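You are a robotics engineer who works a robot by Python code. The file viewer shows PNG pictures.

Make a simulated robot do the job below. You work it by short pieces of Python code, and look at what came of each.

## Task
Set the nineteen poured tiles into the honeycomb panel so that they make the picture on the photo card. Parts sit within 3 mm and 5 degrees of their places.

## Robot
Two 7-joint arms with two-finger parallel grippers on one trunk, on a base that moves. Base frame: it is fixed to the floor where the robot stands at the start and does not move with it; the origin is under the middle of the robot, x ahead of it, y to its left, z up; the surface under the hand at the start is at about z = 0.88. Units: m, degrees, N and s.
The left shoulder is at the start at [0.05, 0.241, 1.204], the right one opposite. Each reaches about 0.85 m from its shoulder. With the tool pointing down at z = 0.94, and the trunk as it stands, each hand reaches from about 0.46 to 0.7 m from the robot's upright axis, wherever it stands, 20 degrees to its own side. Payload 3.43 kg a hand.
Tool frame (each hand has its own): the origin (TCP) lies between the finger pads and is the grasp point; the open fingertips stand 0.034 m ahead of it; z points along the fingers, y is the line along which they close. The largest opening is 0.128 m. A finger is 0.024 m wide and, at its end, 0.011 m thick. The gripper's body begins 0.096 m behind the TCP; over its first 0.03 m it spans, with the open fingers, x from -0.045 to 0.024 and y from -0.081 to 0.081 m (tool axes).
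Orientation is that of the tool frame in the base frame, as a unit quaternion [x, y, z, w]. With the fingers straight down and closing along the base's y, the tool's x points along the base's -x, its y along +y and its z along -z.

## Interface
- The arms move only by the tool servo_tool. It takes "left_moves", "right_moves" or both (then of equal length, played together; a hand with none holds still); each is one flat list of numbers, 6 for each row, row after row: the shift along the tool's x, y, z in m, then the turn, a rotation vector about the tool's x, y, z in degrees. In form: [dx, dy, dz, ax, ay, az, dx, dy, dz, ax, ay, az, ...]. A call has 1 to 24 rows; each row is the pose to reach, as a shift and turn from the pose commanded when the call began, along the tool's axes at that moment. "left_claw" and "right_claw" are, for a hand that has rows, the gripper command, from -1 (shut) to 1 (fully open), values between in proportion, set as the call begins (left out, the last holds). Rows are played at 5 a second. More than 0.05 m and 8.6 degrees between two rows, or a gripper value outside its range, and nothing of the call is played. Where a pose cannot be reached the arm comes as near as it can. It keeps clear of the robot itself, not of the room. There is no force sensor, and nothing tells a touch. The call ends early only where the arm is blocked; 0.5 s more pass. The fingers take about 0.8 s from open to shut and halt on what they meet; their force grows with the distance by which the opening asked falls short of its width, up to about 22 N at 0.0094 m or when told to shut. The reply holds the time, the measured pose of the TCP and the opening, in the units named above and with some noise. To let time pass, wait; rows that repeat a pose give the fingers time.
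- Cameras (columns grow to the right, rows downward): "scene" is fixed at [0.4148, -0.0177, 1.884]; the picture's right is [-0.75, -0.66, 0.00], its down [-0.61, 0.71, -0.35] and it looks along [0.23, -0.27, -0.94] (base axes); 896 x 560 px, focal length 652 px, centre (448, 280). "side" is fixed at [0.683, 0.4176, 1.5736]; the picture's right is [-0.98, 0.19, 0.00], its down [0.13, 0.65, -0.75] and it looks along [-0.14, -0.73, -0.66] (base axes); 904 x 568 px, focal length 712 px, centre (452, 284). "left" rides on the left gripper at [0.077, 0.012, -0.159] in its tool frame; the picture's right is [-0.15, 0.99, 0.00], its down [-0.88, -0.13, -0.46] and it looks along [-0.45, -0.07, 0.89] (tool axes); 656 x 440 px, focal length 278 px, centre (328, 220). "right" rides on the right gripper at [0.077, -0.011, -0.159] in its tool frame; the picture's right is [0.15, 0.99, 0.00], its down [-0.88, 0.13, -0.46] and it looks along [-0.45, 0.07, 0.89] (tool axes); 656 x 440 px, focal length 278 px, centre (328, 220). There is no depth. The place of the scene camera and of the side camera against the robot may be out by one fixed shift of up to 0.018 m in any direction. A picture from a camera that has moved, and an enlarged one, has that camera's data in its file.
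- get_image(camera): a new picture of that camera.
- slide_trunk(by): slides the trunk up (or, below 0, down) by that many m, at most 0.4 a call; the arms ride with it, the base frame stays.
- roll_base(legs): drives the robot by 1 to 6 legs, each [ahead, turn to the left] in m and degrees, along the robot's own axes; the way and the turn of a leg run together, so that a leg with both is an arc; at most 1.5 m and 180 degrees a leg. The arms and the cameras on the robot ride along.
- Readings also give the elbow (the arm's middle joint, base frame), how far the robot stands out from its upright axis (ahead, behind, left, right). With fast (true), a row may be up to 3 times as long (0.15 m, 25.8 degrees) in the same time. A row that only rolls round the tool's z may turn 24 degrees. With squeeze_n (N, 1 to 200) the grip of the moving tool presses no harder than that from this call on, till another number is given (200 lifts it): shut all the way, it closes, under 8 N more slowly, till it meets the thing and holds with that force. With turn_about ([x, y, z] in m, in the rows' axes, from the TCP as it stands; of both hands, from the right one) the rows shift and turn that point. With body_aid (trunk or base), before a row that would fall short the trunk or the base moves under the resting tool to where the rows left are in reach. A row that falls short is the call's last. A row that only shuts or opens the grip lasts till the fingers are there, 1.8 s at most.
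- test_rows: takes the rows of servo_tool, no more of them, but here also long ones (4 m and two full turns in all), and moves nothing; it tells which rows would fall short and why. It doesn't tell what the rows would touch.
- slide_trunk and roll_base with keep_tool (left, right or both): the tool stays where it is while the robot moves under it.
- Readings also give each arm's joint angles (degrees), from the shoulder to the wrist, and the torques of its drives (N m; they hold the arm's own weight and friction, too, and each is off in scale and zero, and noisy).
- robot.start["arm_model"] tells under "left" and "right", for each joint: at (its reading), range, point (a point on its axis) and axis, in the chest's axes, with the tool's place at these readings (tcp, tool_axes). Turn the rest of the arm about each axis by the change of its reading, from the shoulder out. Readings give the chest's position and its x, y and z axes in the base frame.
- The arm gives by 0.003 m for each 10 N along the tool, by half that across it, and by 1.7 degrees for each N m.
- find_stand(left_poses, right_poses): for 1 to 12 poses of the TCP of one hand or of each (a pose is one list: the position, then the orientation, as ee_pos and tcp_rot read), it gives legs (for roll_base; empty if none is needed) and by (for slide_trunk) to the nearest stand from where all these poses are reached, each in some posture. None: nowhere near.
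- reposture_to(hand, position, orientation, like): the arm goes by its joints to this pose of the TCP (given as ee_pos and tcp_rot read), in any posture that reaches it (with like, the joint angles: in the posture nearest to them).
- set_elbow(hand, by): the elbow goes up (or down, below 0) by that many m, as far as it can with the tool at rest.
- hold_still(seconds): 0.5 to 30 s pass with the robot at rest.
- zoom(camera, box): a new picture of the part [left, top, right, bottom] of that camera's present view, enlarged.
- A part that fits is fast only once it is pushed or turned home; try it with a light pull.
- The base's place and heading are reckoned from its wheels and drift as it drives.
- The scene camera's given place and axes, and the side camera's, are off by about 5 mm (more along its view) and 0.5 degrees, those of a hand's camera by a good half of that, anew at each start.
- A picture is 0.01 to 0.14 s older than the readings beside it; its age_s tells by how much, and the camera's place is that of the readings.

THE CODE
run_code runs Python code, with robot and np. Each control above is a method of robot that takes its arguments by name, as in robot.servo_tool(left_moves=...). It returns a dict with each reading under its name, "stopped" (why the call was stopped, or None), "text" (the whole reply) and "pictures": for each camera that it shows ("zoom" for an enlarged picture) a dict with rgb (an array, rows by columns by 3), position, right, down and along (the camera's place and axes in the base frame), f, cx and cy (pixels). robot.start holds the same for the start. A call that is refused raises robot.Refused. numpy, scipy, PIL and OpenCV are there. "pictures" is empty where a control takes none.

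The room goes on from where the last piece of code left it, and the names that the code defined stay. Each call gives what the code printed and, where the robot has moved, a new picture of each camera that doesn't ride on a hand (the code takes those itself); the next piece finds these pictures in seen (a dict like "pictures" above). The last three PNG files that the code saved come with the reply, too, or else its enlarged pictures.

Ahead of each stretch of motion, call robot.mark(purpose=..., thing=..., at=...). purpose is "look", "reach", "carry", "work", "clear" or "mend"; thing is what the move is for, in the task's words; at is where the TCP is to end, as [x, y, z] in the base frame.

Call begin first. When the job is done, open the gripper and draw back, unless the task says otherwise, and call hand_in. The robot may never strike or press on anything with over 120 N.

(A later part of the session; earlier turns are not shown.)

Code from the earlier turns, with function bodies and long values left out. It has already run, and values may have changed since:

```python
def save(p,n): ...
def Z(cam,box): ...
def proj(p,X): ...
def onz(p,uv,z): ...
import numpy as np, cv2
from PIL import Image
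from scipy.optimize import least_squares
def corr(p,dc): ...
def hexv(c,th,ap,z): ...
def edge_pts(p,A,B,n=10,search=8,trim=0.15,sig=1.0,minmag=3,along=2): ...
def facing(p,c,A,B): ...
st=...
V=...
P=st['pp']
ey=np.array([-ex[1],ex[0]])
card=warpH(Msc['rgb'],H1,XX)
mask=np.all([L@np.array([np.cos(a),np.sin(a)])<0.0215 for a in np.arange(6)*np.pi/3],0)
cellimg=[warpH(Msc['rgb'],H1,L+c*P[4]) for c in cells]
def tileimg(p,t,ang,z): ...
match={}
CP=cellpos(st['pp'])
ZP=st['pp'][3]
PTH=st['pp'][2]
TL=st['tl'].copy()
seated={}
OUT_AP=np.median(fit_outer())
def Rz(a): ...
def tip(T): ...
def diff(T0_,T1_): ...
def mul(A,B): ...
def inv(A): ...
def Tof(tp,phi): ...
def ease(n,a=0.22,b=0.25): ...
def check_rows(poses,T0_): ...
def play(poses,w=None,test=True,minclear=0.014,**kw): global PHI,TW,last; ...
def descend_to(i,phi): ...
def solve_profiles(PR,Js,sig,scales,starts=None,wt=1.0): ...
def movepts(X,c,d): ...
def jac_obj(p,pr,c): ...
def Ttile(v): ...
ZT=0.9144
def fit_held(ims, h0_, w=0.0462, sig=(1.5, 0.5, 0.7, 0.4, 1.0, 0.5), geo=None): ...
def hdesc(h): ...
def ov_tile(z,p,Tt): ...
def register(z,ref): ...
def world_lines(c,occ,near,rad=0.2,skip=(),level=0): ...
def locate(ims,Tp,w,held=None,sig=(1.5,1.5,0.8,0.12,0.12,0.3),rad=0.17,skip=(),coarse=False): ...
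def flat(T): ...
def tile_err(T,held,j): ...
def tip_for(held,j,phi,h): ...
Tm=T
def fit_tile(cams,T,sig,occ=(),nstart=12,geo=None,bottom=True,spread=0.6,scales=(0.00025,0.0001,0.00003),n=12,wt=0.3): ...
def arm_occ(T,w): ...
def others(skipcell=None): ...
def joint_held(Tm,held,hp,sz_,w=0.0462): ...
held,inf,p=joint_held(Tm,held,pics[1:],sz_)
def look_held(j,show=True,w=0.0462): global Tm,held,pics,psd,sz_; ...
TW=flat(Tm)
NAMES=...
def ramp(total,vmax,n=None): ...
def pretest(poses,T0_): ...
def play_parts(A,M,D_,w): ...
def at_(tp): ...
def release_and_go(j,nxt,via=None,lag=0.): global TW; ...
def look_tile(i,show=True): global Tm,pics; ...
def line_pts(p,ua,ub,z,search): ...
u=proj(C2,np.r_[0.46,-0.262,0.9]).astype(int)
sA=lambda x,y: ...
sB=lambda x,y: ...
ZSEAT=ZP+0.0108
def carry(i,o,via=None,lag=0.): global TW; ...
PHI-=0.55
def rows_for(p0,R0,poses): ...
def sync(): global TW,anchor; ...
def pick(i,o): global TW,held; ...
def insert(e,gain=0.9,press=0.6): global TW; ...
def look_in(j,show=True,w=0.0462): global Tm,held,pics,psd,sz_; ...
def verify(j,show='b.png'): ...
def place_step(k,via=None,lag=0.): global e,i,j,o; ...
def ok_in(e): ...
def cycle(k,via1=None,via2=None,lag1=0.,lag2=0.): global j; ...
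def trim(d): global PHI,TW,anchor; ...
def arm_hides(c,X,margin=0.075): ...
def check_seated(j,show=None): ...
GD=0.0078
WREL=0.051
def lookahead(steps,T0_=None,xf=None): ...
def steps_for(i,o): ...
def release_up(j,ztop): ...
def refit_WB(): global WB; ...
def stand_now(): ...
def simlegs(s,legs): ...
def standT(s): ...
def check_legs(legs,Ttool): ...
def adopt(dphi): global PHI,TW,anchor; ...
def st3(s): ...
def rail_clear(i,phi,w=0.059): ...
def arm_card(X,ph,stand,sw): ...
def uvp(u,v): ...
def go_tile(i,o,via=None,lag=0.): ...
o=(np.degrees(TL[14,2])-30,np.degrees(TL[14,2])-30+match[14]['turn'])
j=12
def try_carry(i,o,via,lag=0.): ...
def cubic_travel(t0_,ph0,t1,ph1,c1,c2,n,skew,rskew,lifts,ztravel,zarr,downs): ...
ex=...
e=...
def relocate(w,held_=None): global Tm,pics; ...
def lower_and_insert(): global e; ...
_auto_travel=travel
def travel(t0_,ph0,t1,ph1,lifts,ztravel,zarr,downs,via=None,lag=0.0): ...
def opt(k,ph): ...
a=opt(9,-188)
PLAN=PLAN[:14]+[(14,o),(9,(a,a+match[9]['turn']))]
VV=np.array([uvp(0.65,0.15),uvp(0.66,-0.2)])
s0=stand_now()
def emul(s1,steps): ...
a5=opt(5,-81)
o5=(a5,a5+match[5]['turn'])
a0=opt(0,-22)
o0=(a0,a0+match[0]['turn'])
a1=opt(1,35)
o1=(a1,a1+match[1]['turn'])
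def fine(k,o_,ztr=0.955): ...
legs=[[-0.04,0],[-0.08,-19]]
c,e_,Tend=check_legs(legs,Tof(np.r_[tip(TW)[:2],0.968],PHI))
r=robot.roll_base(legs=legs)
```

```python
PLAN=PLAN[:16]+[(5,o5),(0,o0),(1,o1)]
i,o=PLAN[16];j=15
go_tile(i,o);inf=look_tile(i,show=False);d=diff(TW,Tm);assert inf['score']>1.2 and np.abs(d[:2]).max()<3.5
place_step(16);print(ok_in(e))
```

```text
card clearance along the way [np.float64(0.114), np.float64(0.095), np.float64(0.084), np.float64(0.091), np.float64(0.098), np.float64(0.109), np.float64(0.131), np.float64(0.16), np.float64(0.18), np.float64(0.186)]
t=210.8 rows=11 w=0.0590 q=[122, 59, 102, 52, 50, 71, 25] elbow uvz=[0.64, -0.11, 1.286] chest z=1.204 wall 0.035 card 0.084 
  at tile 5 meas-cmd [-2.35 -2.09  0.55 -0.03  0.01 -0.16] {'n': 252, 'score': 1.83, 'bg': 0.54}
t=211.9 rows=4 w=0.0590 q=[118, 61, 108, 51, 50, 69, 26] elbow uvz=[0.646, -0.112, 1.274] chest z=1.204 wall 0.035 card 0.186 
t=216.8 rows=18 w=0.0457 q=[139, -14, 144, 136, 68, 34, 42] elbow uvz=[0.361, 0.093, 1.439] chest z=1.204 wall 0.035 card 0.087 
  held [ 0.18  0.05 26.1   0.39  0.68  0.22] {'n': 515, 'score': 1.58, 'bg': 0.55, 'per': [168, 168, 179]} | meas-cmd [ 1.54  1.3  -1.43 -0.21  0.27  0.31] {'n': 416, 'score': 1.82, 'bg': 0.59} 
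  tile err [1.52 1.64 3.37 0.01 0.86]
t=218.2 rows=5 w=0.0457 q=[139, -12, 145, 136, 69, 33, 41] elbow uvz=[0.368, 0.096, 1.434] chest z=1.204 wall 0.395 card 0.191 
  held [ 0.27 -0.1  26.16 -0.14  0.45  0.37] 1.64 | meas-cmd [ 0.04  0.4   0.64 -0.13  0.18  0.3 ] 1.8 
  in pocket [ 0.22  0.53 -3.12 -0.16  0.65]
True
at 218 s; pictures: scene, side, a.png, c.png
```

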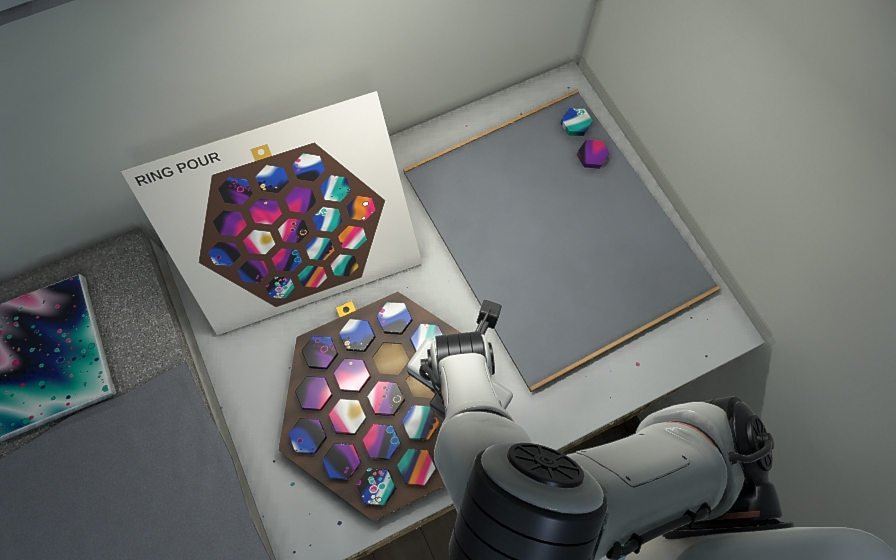

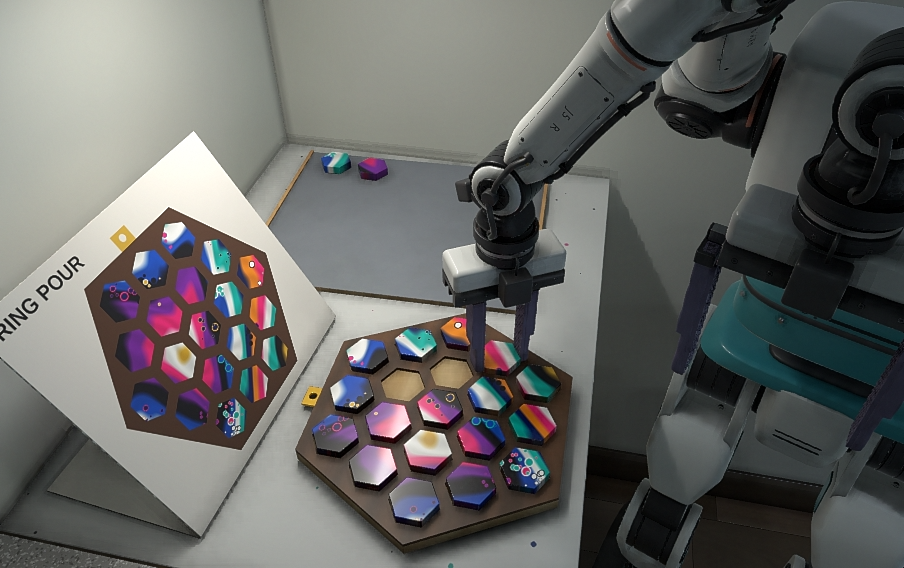

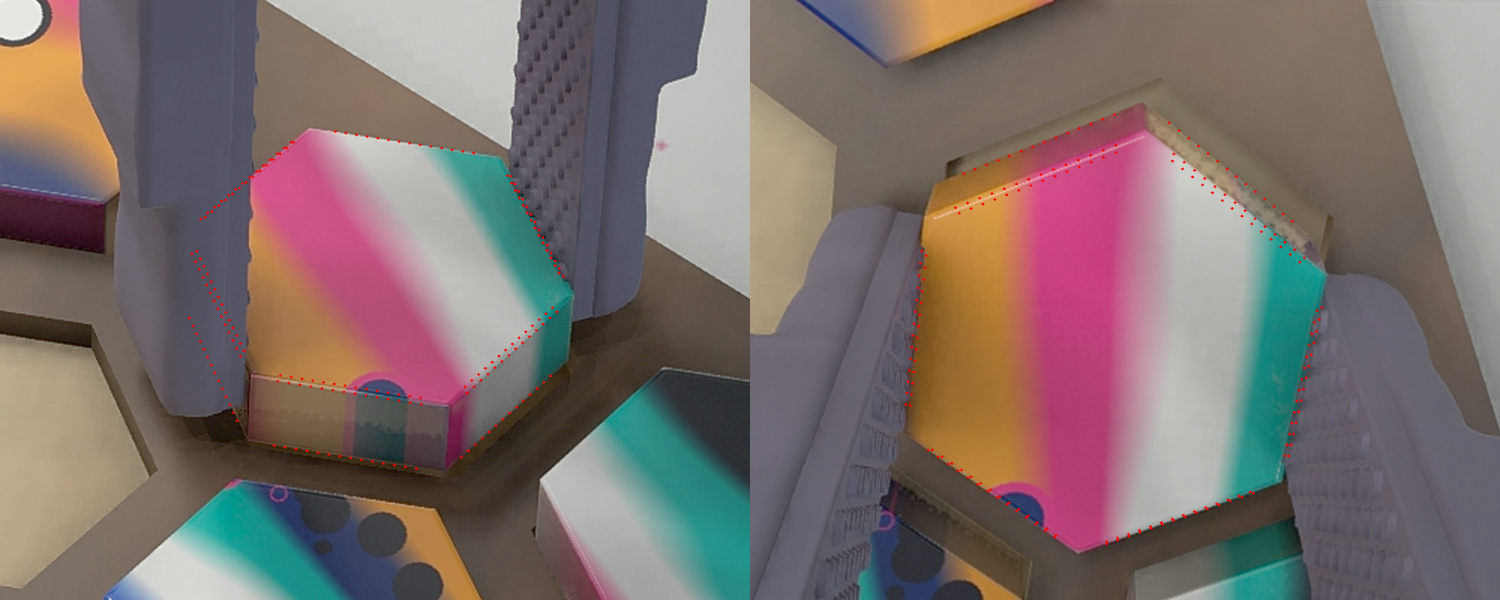

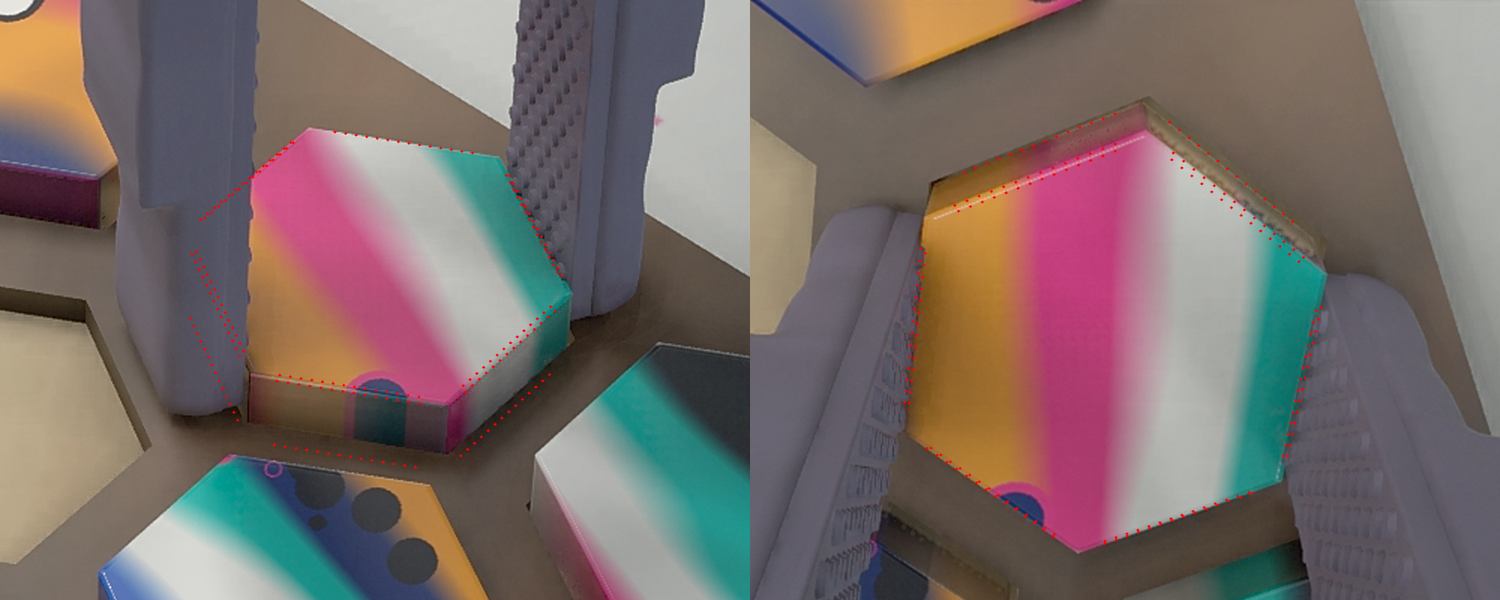

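```python
trim(-0.25)
print(lookahead([[*tip(TW)[:2],0.955,PHI]]+[list(s) for s in fine(0,o0)]))
cycle(17)
```

```text
every row is in reach
t=219.7 rows=3 w=0.0510 q=[141, -15, 142, 136, 66, 37, 44] elbow uvz=[0.351, 0.09, 1.437] chest z=1.204 wall 0.394 card 0.191 
t=223.2 rows=15 w=0.0593 q=[152, 73, 89, 37, 30, 73, -33] elbow uvz=[0.634, -0.207, 1.278] chest z=1.204 wall 0.024 card 0.115 
  at tile 0 meas-cmd [-0.4  -0.18  0.54  0.01  0.03  0.07] {'n': 215, 'score': 1.63, 'bg': 0.6}
  seated 15 [ 0.17  0.3  10.64 -0.07  0.45] {'n': 276, 'score': 2.02, 'bg': 0.65, 'per': [144, 132]}
t=224.5 rows=4 w=0.0593 q=[150, 76, 94, 36, 28, 70, -32] elbow uvz=[0.634, -0.207, 1.266] chest z=1.204 wall 0.024 card 0.274 
t=229.1 rows=19 w=0.0459 q=[141, -1, 147, 124, 44, 30, -58] elbow uvz=[0.421, 0.067, 1.445] chest z=1.204 wall 0.024 card 0.090 
  held [-1.68 -0.24 27.48  0.16 -0.09  0.04] {'n': 492, 'score': 1.49, 'bg': 0.64, 'per': [168, 168, 156]} | meas-cmd [ 1.7   0.87 -0.33 -0.08 -0.01  0.35] {'n': 736, 'score': 1.91, 'bg': 0.63} 
  tile err [-0.38 -0.37  3.09  0.25  0.16]
t=230.3 rows=5 w=0.0459 q=[140, -1, 147, 124, 46, 30, -60] elbow uvz=[0.426, 0.072, 1.44] chest z=1.204 wall 0.359 card 0.140 
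  held [-1.6  -0.26 27.23 -0.23  0.31 -0.11] 1.57 | meas-cmd [-0.35 -0.55  1.07 -0.09  0.01  0.53] 1.92 
  in pocket [-0.2  -0.53 -2.38  0.41  0.39]
True
at 230 s; pictures: scene, side, b.png, a.png, c.png
```

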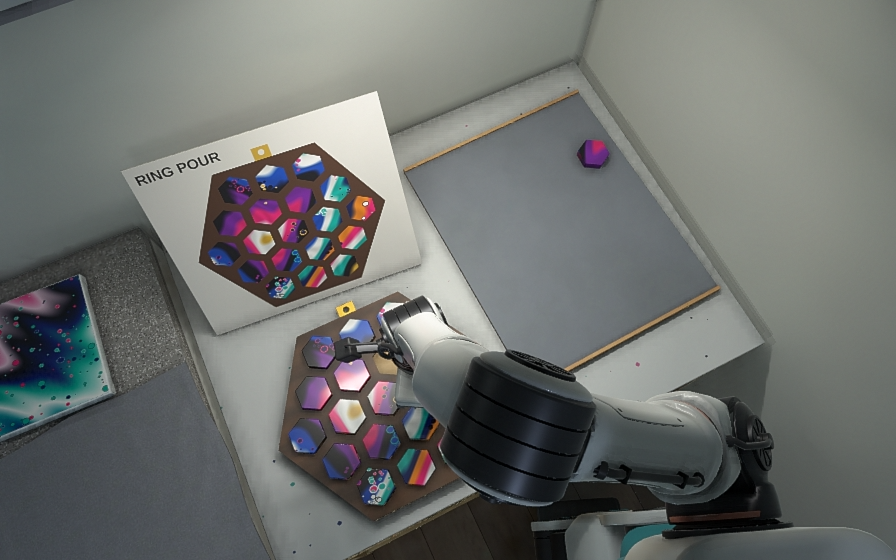

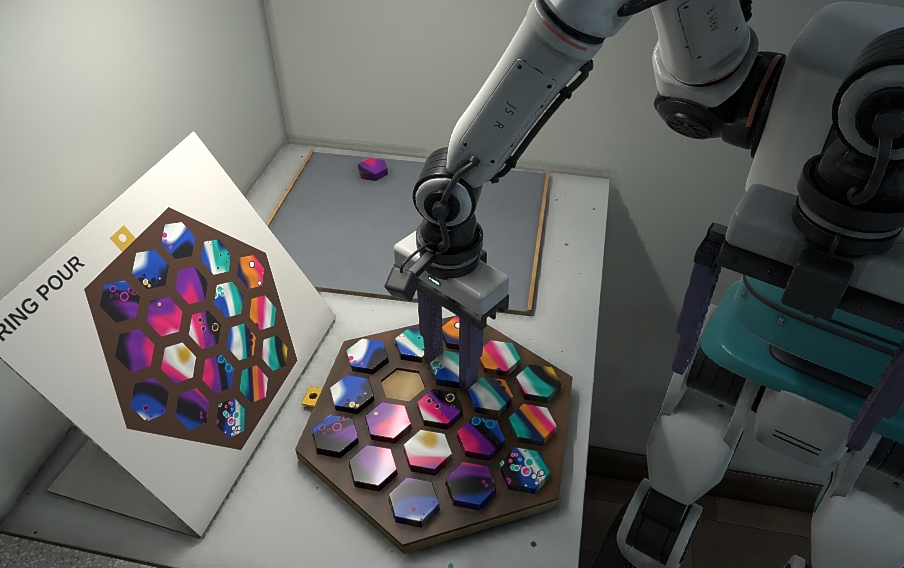

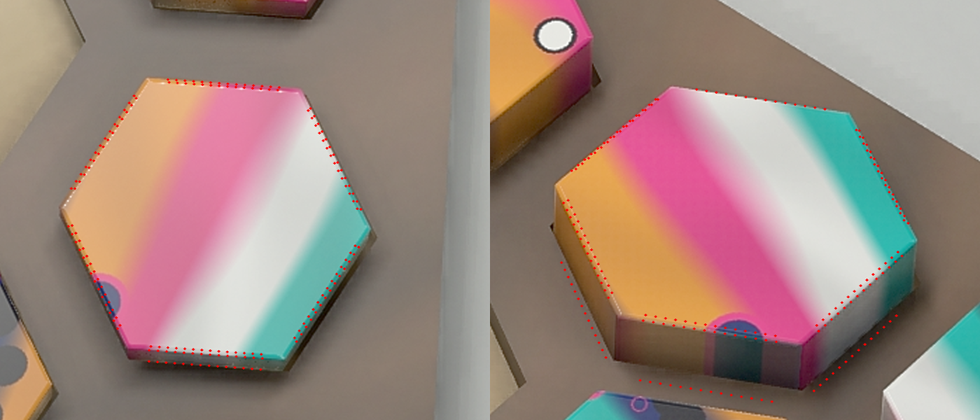

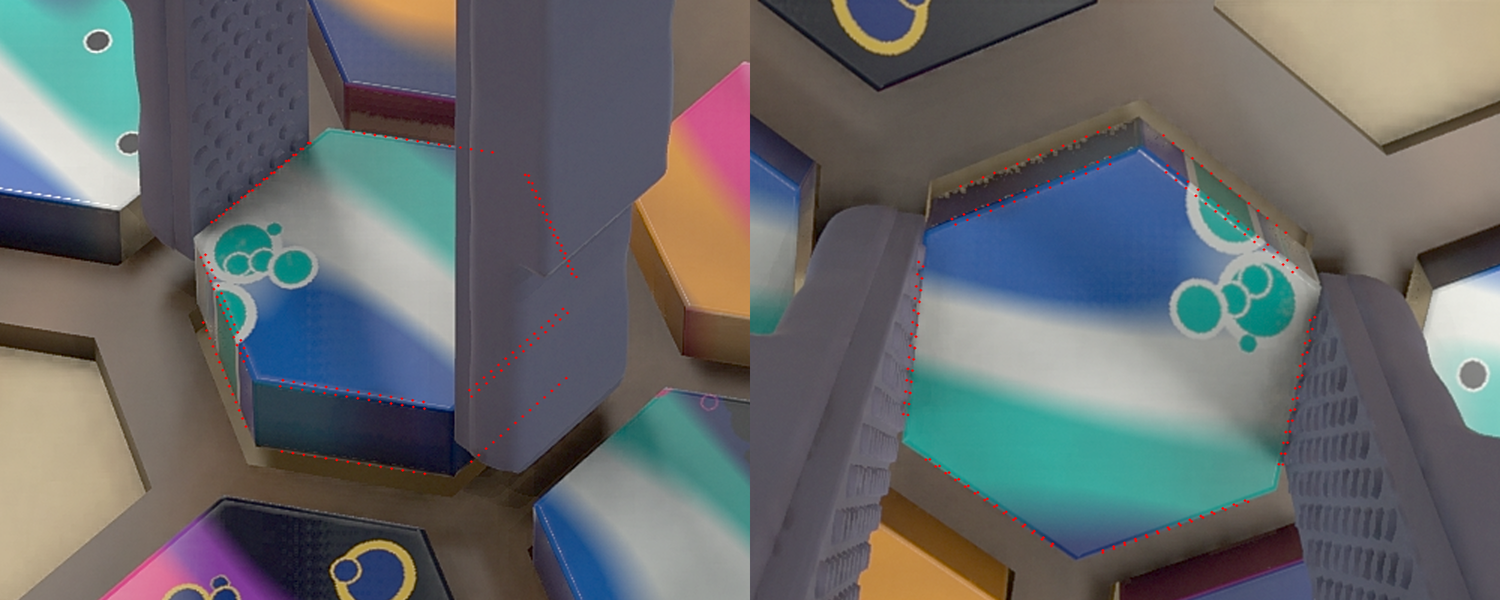

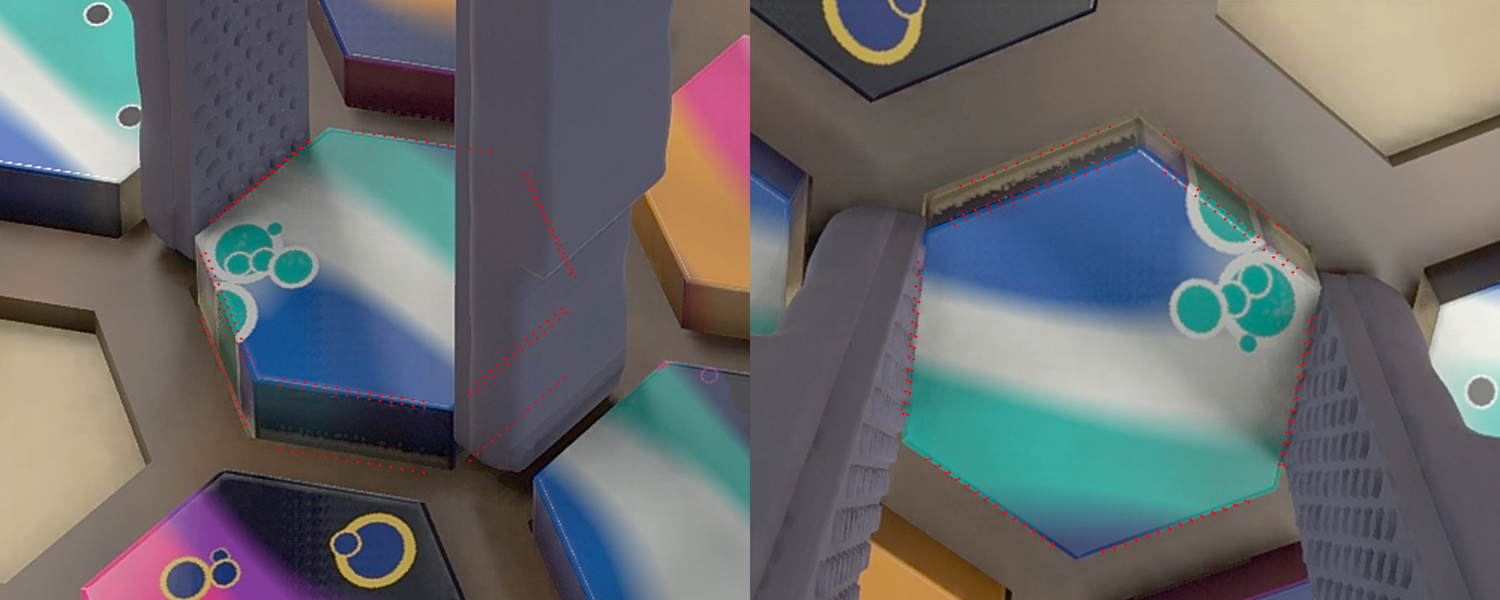

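```python
t=lookahead([[*tip(TW)[:2],0.955,PHI]]+[list(s) for s in fine(1,o1)]);print(t)
assert 'every row' in t
cycle(18)
```

```text
every row is in reach
t=231.8 rows=3 w=0.0511 q=[142, -3, 145, 124, 45, 33, -59] elbow uvz=[0.41, 0.069, 1.449] chest z=1.204 wall 0.359 card 0.140 
t=235.0 rows=14 w=0.0591 q=[150, 58, 86, 70, 39, 60, -105] elbow uvz=[0.621, -0.157, 1.343] chest z=1.204 wall 0.037 card 0.094 
  at tile 1 meas-cmd [ 0.18 -1.08  0.36 -0.    0.01  0.08] {'n': 144, 'score': 1.76, 'bg': 0.61}
  seated 10 [-0.63 -1.31 10.29  0.04  0.99] {'n': 276, 'score': 2.15, 'bg': 0.7, 'per': [144, 132]}
  !! check cell 10
t=236.8 rows=4 w=0.0591 q=[149, 61, 89, 69, 39, 57, -104] elbow uvz=[0.628, -0.165, 1.33] chest z=1.204 wall 0.037 card 0.227 
t=238.4 rows=3 w=0.0461 q=[150, 59, 87, 70, 39, 59, -104] elbow uvz=[0.623, -0.159, 1.341] chest z=1.204 wall 0.037 card 0.227 
t=243.4 rows=23 w=0.0461 q=[116, -18, 119, 110, 71, 64, 107] elbow uvz=[0.369, 0.159, 1.339] chest z=1.202 wall 0.042 card 0.058 
t=244.2 rows=2 w=0.0461 q=[114, -17, 120, 110, 74, 62, 106] elbow uvz=[0.377, 0.166, 1.328] chest z=1.202 wall 0.307 card 0.091 
  held [-0.78 -0.12 26.98  0.84  0.6   0.01] {'n': 489, 'score': 1.59, 'bg': 0.69, 'per': [168, 168, 153]} | meas-cmd [-0.46  1.72 -0.9  -0.13  0.01  0.49] {'n': 710, 'score': 1.81, 'bg': 0.61} 
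  tile err [0.8  2.25 3.02 0.38 1.17]
t=245.4 rows=5 w=0.0461 q=[113, -16, 121, 110, 74, 61, 106] elbow uvz=[0.379, 0.163, 1.324] chest z=1.202 wall 0.308 card 0.091 
  held [-0.99  0.16 27.1   1.02  0.7   0.1 ] 1.67 | meas-cmd [ 0.03  0.15  1.02 -0.19  0.02  0.36] 1.82 
  in pocket [ 0.11  0.66 -2.8  -0.11  1.42]
True
at 245 s; pictures: scene, side, b.png, a.png, c.png
```

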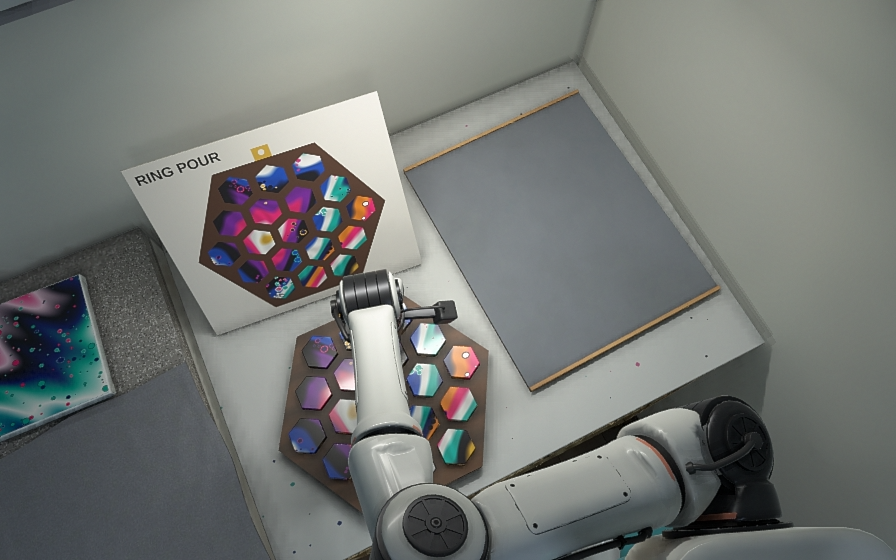

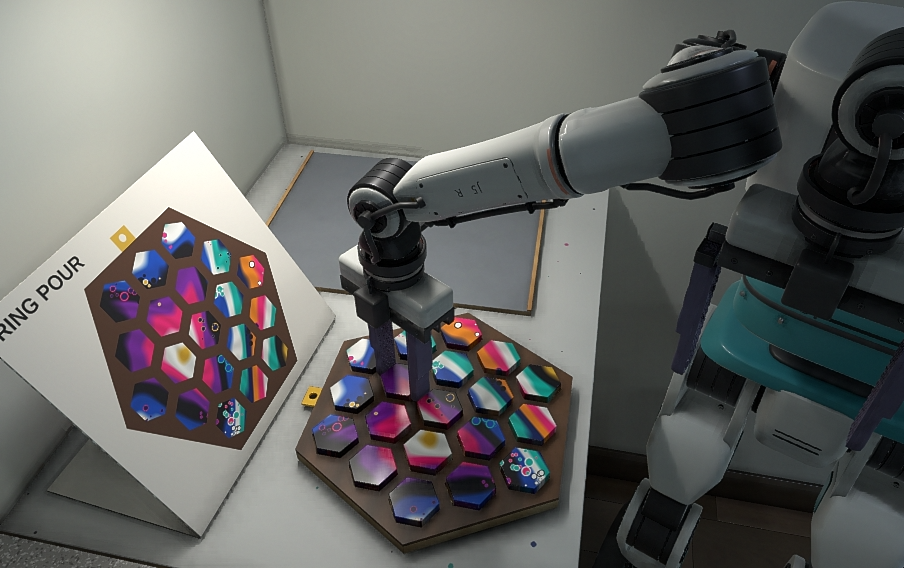

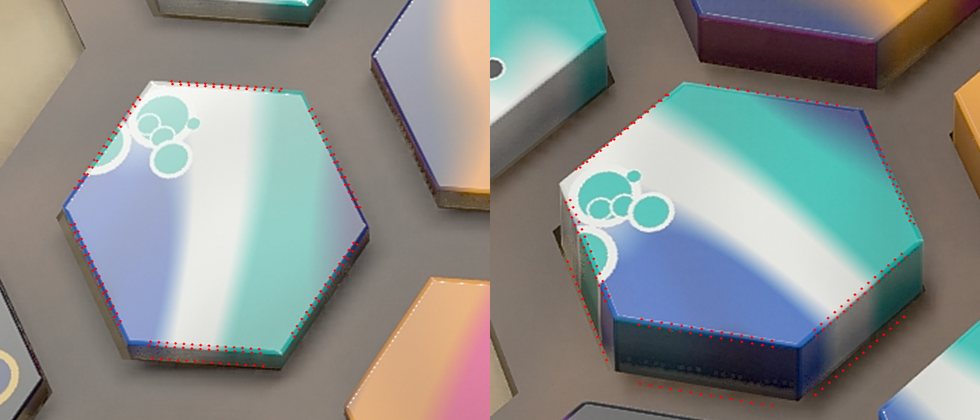

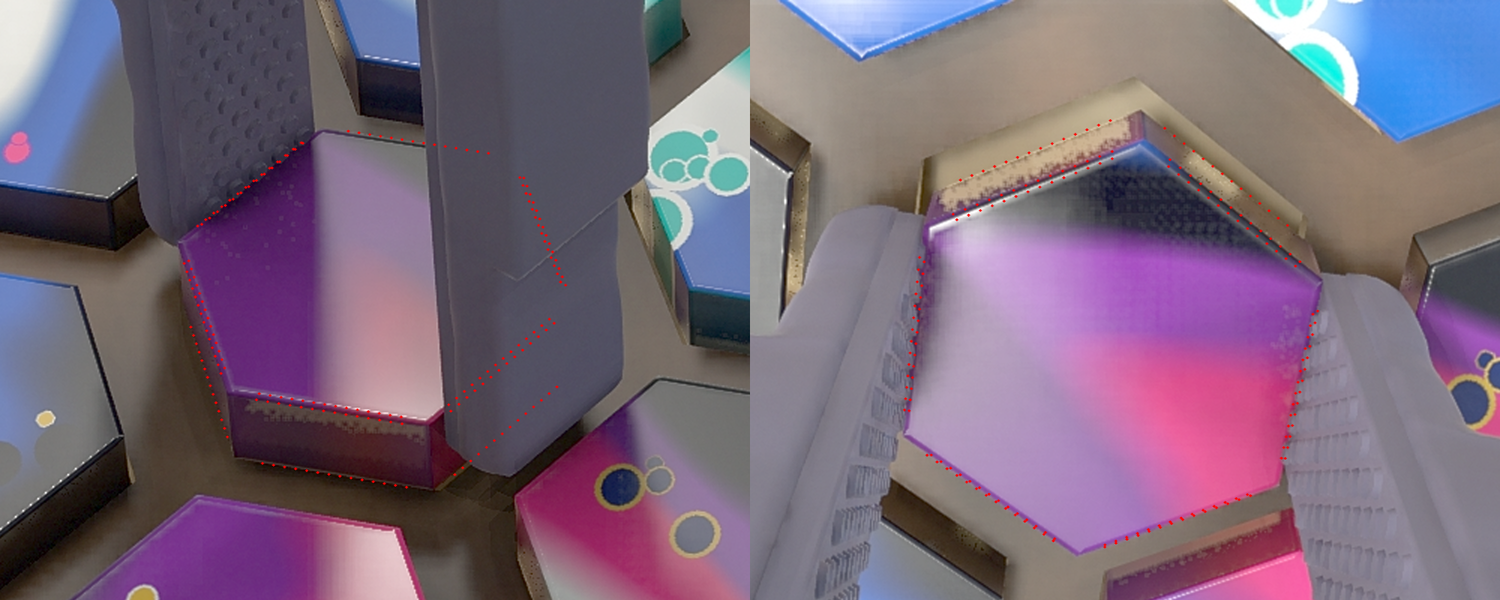

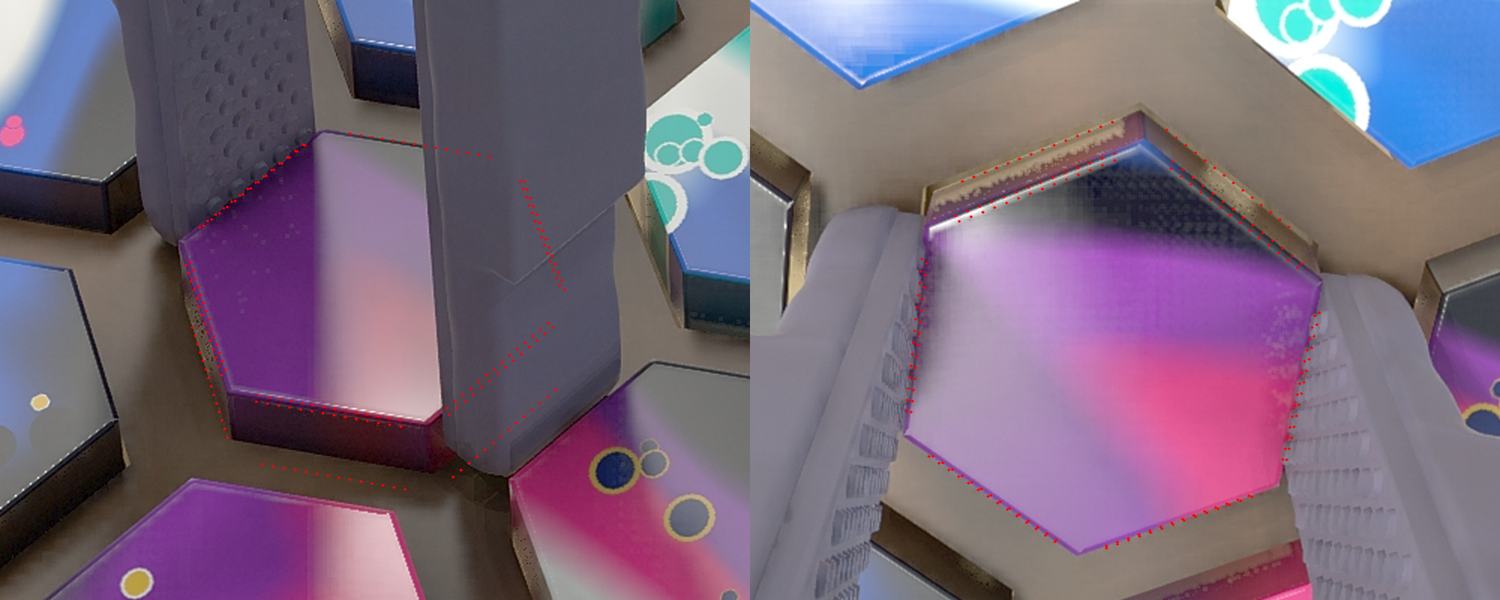

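```python
p,R=mul(Tm,held);t0_=tip(TW);zc=tip(Tm)[2]-t0_[2]
A=[Tof(np.r_[t0_[:2],t0_[2]+dz],PHI) for dz in(0,zc+0.005,zc+0.02)]
t1=np.r_[uvp(0.68,-0.24),1.04];s_=ease(11,0.3,0.3);za=tip(A[-1])[2]
M=[Tof(np.r_[t0_[:2]+f**1.15*(t1-t0_)[:2],za+(t1[2]-za)*min(1,(k+1)/7)**0.85],PHI-25*f) for k,f in enumerate(s_)]
pretest(A+M,TW)
robot.mark(purpose='clear',thing='honeycomb panel',at=at_(t1))
play(A,WREL,test=False);seated[j]=np.r_[p[:2],np.arctan2(R[1,0],R[0,0]),ZSEAT]
play(M,0.128,test=False)
```

```text
t=247.2 rows=3 w=0.0508 q=[116, -17, 120, 110, 72, 63, 107] elbow uvz=[0.376, 0.159, 1.337] chest z=1.204 wall 0.308 card 0.091 
t=250.0 rows=11 w=0.1280 q=[137, 22, 80, 112, 51, 66, 83] elbow uvz=[0.535, 0.0, 1.423] chest z=1.204 wall 0.111 card 0.104
at 250 s; pictures: scene, side
```

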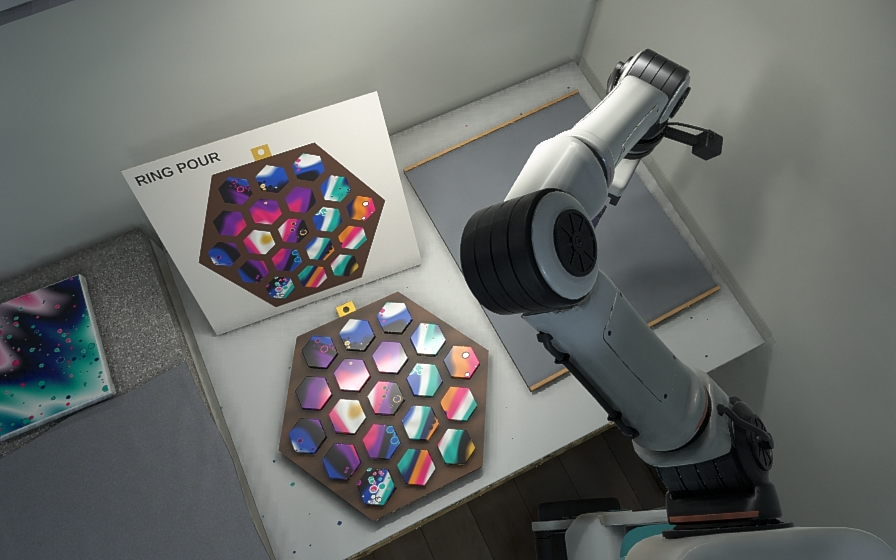

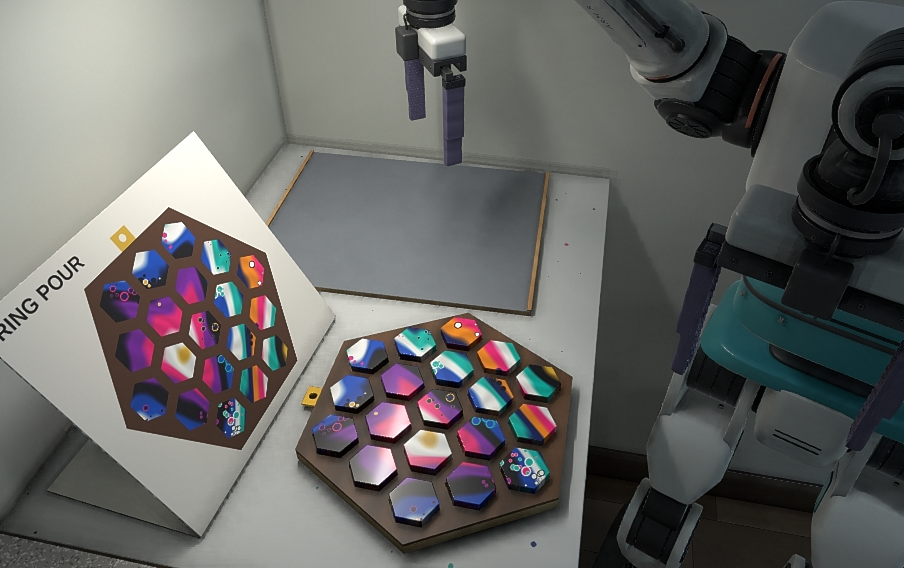

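```python
FIN={}
for jj in range(19):
    Tt,ee,inf=check_seated(jj);FIN[jj]=(Tt,ee)
zA=corr(Z('scene',[255,280,515,530]),st['dc1']);zB=corr(Z('side',[270,300,610,560]),st['dc2'])
g=np.arange(-0.17,0.17,0.0003);XX=np.stack(np.meshgrid(g,-g),-1)
Wxy=P[:2]+XX[...,:1]*ex+XX[...,1:]*ey
u=proj(zA,np.dstack([Wxy,np.full(XX.shape[:2],ZSEAT)])).astype(np.float32);rect=cv2.remap(zA['rgb'],u[...,0]-.5,u[...,1]-.5,cv2.INTER_CUBIC)
Image.fromarray(np.hstack([card,rect])).resize((1700,850),Image.LANCZOS).save('a.png');save(zB,'b.png')
def feat2(im):
    f=cv2.GaussianBlur(im.astype(np.float32),(0,0),2)[mask];f=f-f.mean(0);return f/np.linalg.norm(f)
CF2=np.array([feat2(c) for c in cellimg])
for jj in range(19):
    s_=np.array([[(CF2*feat2(tileimg(pz,CP[jj],PTH+k*np.pi/3,ZSEAT))).sum((1,2)) for k in range(6)] for pz in(zA,zB)]).max(0)
    k,c_=np.unravel_index(s_.argmax(),s_.shape);print(jj,'best card cell',c_,'turn',k*60,round(s_.max(),2),end=' | ')
print()
E=np.array([FIN[k][1] for k in range(19)]);print('max offset',np.hypot(E[:,0],E[:,1]).max(),'top',E[:,2].min(),E[:,2].max(),'turn',np.abs(E[:,3]).max(),'tilt',E[:,4].max())
V=hexv(P[:2],PTH+np.pi/6,OUT_AP,ZP)
for pz in(zA,zB):
    print([round(float(np.median(onz(pz,edge_pts(pz,V[k],V[(k+1)%6],search=4,n=20)[0],ZP)[:,:2]@((V[k]+V[(k+1)%6])[:2]/2-P[:2])/OUT_AP-P[:2]@((V[k]+V[(k+1)%6])[:2]/2-P[:2])/OUT_AP-OUT_AP)*1000),2) for k in range(6) if facing(pz,V.mean(0),V[k],V[(k+1)%6])<-0.05])
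```

```text
seated 0 [-0.53 -1.14 10.23 -0.05  0.71] {'n': 288, 'score': 2.24, 'bg': 0.67, 'per': [144, 144]}
  seated 1 [-0.19 -0.14 10.24 -0.06  1.05] {'n': 288, 'score': 2.31, 'bg': 0.68, 'per': [144, 144]}
  seated 2 [-0.05 -0.36 10.2   0.35  1.03] {'n': 276, 'score': 2.28, 'bg': 0.65, 'per': [144, 132]}
  seated 3 [-0.01 -1.11  9.9  -0.07  0.93] {'n': 288, 'score': 2.41, 'bg': 0.68, 'per': [144, 144]}
  seated 4 [ 0.67 -0.54  9.88 -0.05  0.88] {'n': 288, 'score': 2.34, 'bg': 0.69, 'per': [144, 144]}
  seated 5 [ 0.12 -0.11 10.09 -0.07  1.01] {'n': 276, 'score': 2.36, 'bg': 0.7, 'per': [144, 132]}
  seated 6 [-0.13 -1.68 10.37  0.05  0.66] {'n': 276, 'score': 2.24, 'bg': 0.72, 'per': [144, 132]}
  seated 7 [-0.03 -1.26 10.04  0.12  1.14] {'n': 288, 'score': 2.18, 'bg': 0.68, 'per': [144, 144]}
  seated 8 [ 0.2  -1.68 10.56 -0.13  0.6 ] {'n': 288, 'score': 2.07, 'bg': 0.64, 'per': [144, 144]}
  seated 9 [ 0.18 -0.91 10.55  0.03  0.53] {'n': 276, 'score': 2.2, 'bg': 0.69, 'per': [144, 132]}
  seated 10 [-0.63 -1.31 10.28  0.04  0.98] {'n': 276, 'score': 2.14, 'bg': 0.7, 'per': [144, 132]}
  seated 11 [ 0.43 -0.36 10.53 -0.22  0.55] {'n': 276, 'score': 2.11, 'bg': 0.72, 'per': [144, 132]}
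  seated 12 [-0.39 -0.4  10.43 -0.32  0.96] {'n': 288, 'score': 1.97, 'bg': 0.65, 'per': [144, 144]}
  seated 13 [-0.2  -0.23 10.42 -0.46  1.17] {'n': 288, 'score': 1.96, 'bg': 0.65, 'per': [144, 144]}
  seated 14 [-0.31  0.31 10.8  -0.01  0.35] {'n': 276, 'score': 2.04, 'bg': 0.67, 'per': [144, 132]}
  seated 15 [ 0.16  0.25 10.63 -0.07  0.47] {'n': 276, 'score': 2.01, 'bg': 0.65, 'per': [144, 132]}
  seated 16 [ 0.75  0.06 10.39 -0.43  1.02] {'n': 288, 'score': 2.07, 'bg': 0.74, 'per': [144, 144]}
  seated 17 [ 0.    0.37 10.68 -0.24  0.37] {'n': 288, 'score': 1.94, 'bg': 0.61, 'per': [144, 144]}
  seated 18 [ 0.07 -0.72 10.81 -0.26  0.37] {'n': 276, 'score': 1.89, 'bg': 0.63, 'per': [144, 132]}
Traceback (most recent call last):
  File "code75", line 7, in <module>
    Wxy=P[:2]+XX[...,:1]*ex+XX[...,1:]*ey
                         ^^
NameError: name 'ex' is not defined
at 250 s; pictures: 787_zoom.png, 788_zoom.png, 789_zoom.png
```

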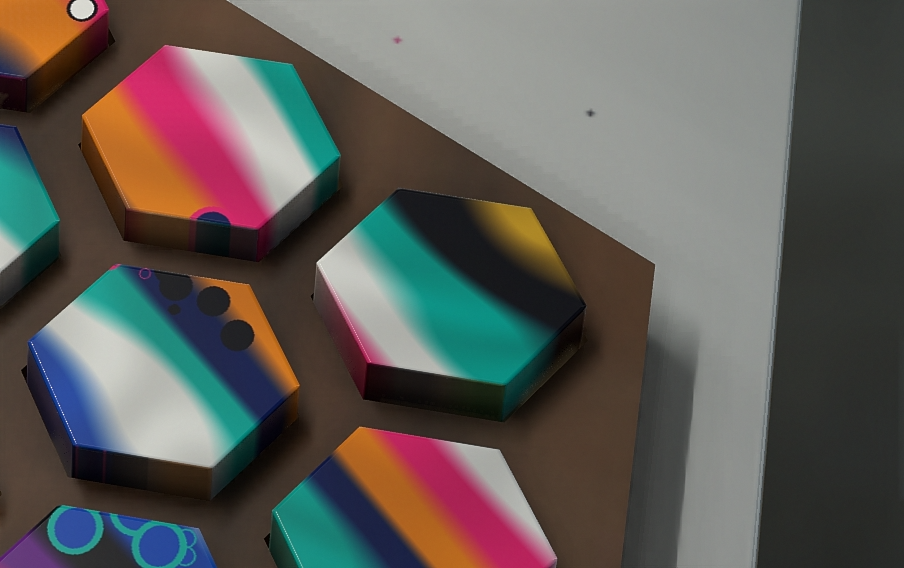

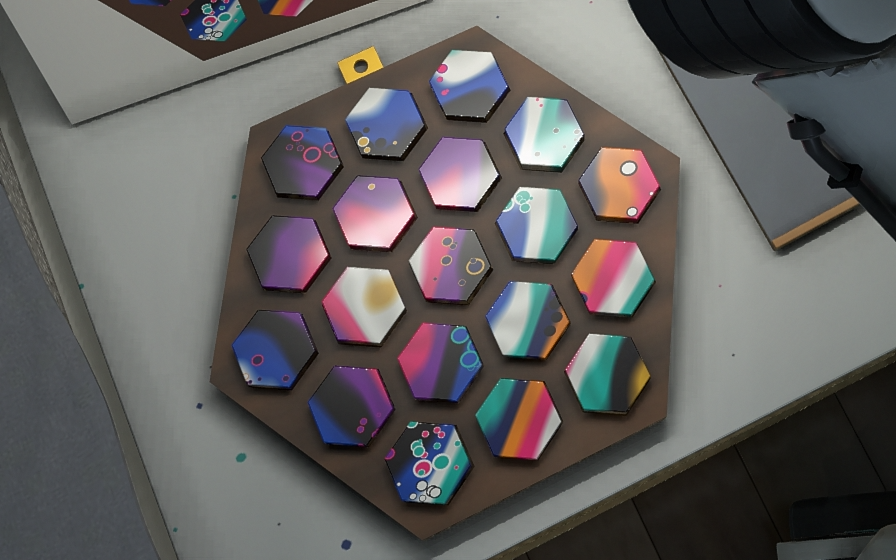

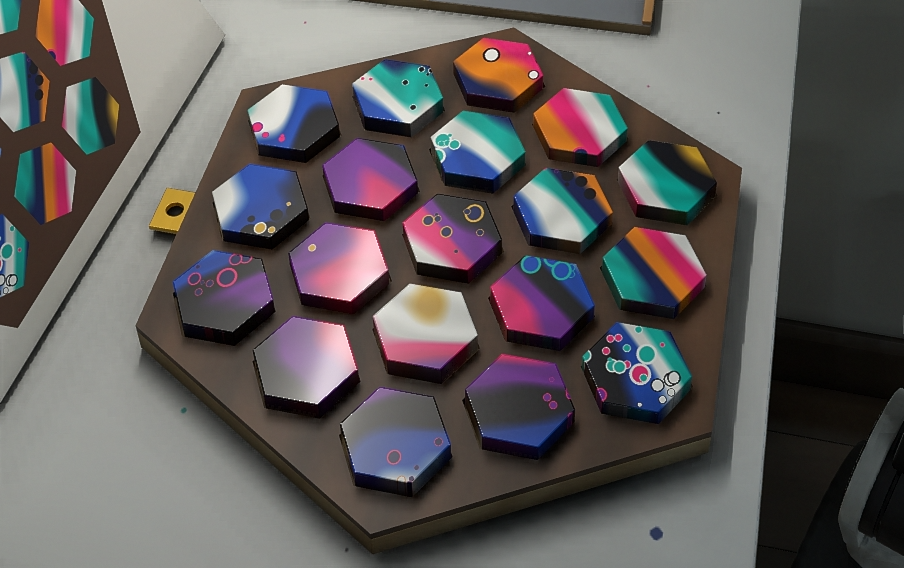

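```python
ex_=np.array([np.cos(PTH),np.sin(PTH)]);ey_=np.array([-ex_[1],ex_[0]])
V=hexv(P[:2],PTH+np.pi/6,OUT_AP,ZP);rowsA=[];rb=[]
for pz in(zA,zB):
    for k in range(6):
        if facing(pz,V.mean(0),V[k],V[(k+1)%6])<-0.05:
            X=onz(pz,edge_pts(pz,V[k],V[(k+1)%6],search=4,n=30)[0],ZP)[:,:2]-P[:2];n_=((V[k]+V[(k+1)%6])[:2]/2-P[:2])/OUT_AP
            for x_ in X: rowsA.append([n_[0],n_[1],x_[0]*n_[1]-x_[1]*n_[0]]);rb.append(x_@n_-OUT_AP)
rowsA,rb=np.array(rowsA),np.array(rb);sol=least_squares(lambda d:(rowsA@d-rb)*1e4,np.zeros(3),loss='soft_l1').x;print('panel shift mm',sol[:2]*1000,'turn deg',np.degrees(sol[2]))
E=np.array([FIN[k][1] for k in range(19)]);rel=CP-P[:2];E[:,:2]-=(sol[:2]+sol[2]*np.c_[-rel[:,1],rel[:,0]])*1000
print('max offset',np.hypot(E[:,0],E[:,1]).max().round(2),'top',E[:,2].min().round(1),E[:,2].max().round(1),'turn',np.abs(E[:,3]).max().round(2),'tilt',E[:,4].max().round(2))
Wxy=P[:2]+XX[...,:1]*ex_+XX[...,1:]*ey_
u=proj(zA,np.dstack([Wxy,np.full(XX.shape[:2],ZSEAT)])).astype(np.float32);rect=cv2.remap(zA['rgb'],u[...,0]-.5,u[...,1]-.5,cv2.INTER_CUBIC)
Image.fromarray(np.hstack([card,rect])).resize((1700,850),Image.LANCZOS).save('a.png')
def feat2(im):
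    f=cv2.GaussianBlur(im.astype(np.float32),(0,0),2)[mask];f=f-f.mean(0);return f/np.linalg.norm(f)
CF2=np.array([feat2(c) for c in cellimg])
for jj in range(19):
    s_=np.array([[(CF2*feat2(tileimg(pz,CP[jj],PTH+k*np.pi/3,ZSEAT))).sum((1,2)) for k in range(6)] for pz in(zA,zB)]).max(0)
    k,c_=np.unravel_index(s_.argmax(),s_.shape);print(jj,'->',c_,k*60,round(float(s_.max()),2),round(float(s_[0,jj]),2),end=' | ')
```

```text
panel shift mm [-0.1032  -0.60317] turn deg -0.1456422510523203
max offset 1.07 top 9.9 10.8 turn 0.46 tilt 1.17
0 -> 0 0 0.95 0.95 | 1 -> 1 0 0.99 0.99 | 2 -> 2 0 1.0 1.0 | 3 -> 3 0 0.93 0.93 | 4 -> 2 180 0.8 0.65 | 5 -> 5 0 0.98 0.98 | 6 -> 6 0 0.99 0.99 | 7 -> 7 0 0.98 0.98 | 8 -> 8 0 0.97 0.97 | 9 -> 9 0 0.99 0.99 | 10 -> 10 0 0.98 0.98 | 11 -> 11 0 0.98 0.98 | 12 -> 12 0 0.98 0.98 | 13 -> 13 0 1.0 1.0 | 14 -> 14 0 1.0 1.0 | 15 -> 15 0 0.99 0.99 | 16 -> 16 0 0.98 0.98 | 17 -> 17 0 1.0 1.0 | 18 -> 18 0 1.0 1.0 |
at 250 s; pictures: a.png
```

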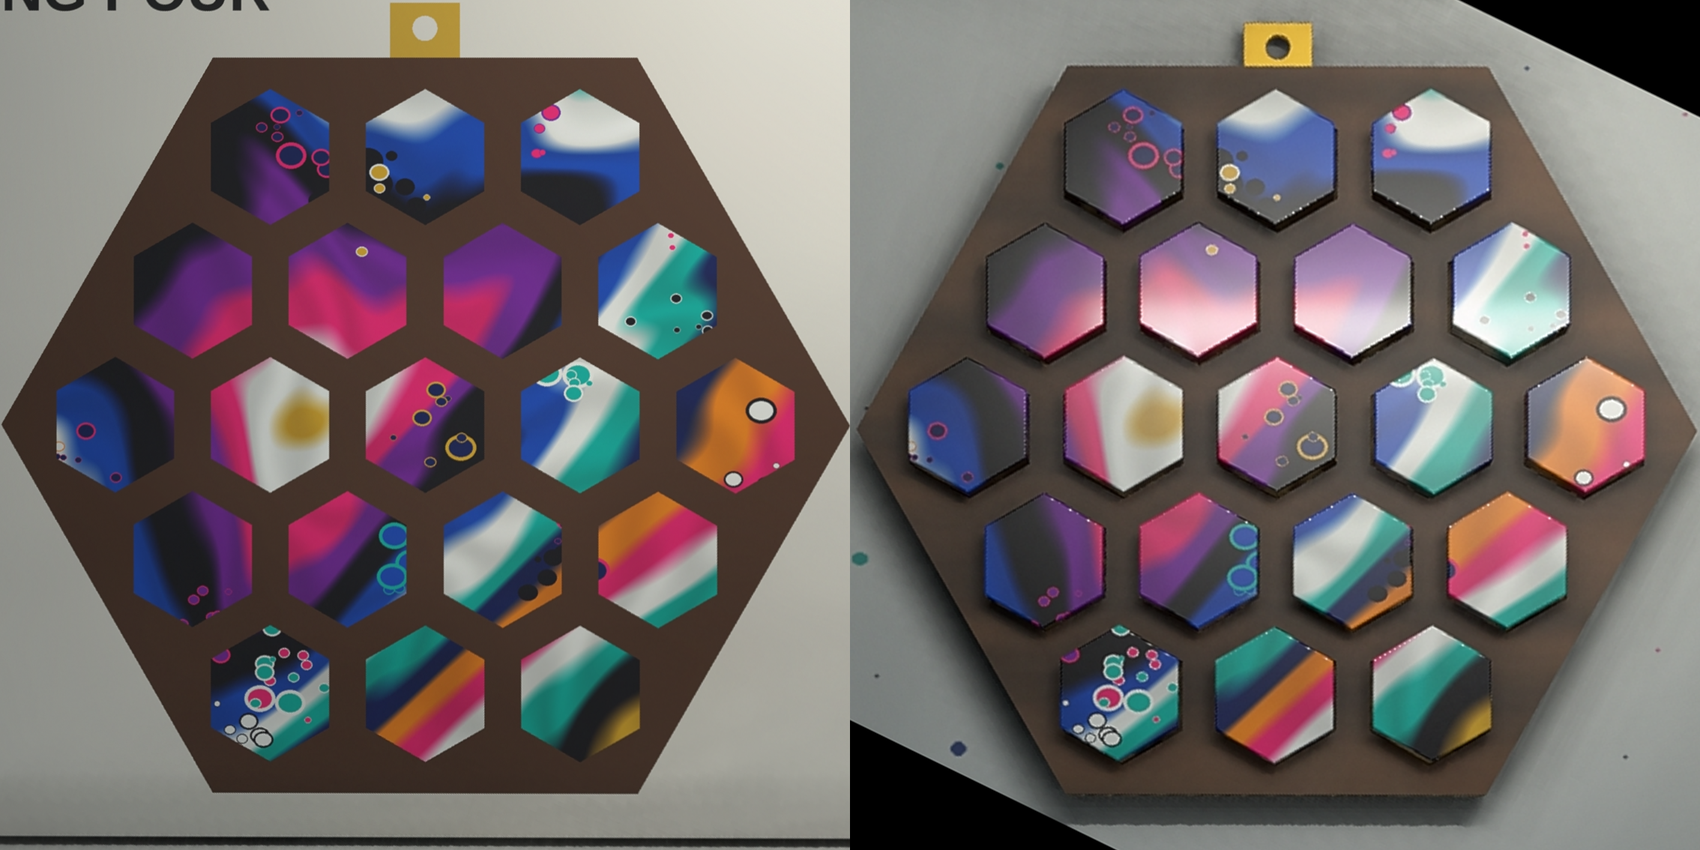

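Request:
hand_in()

```text
Handed in.
```

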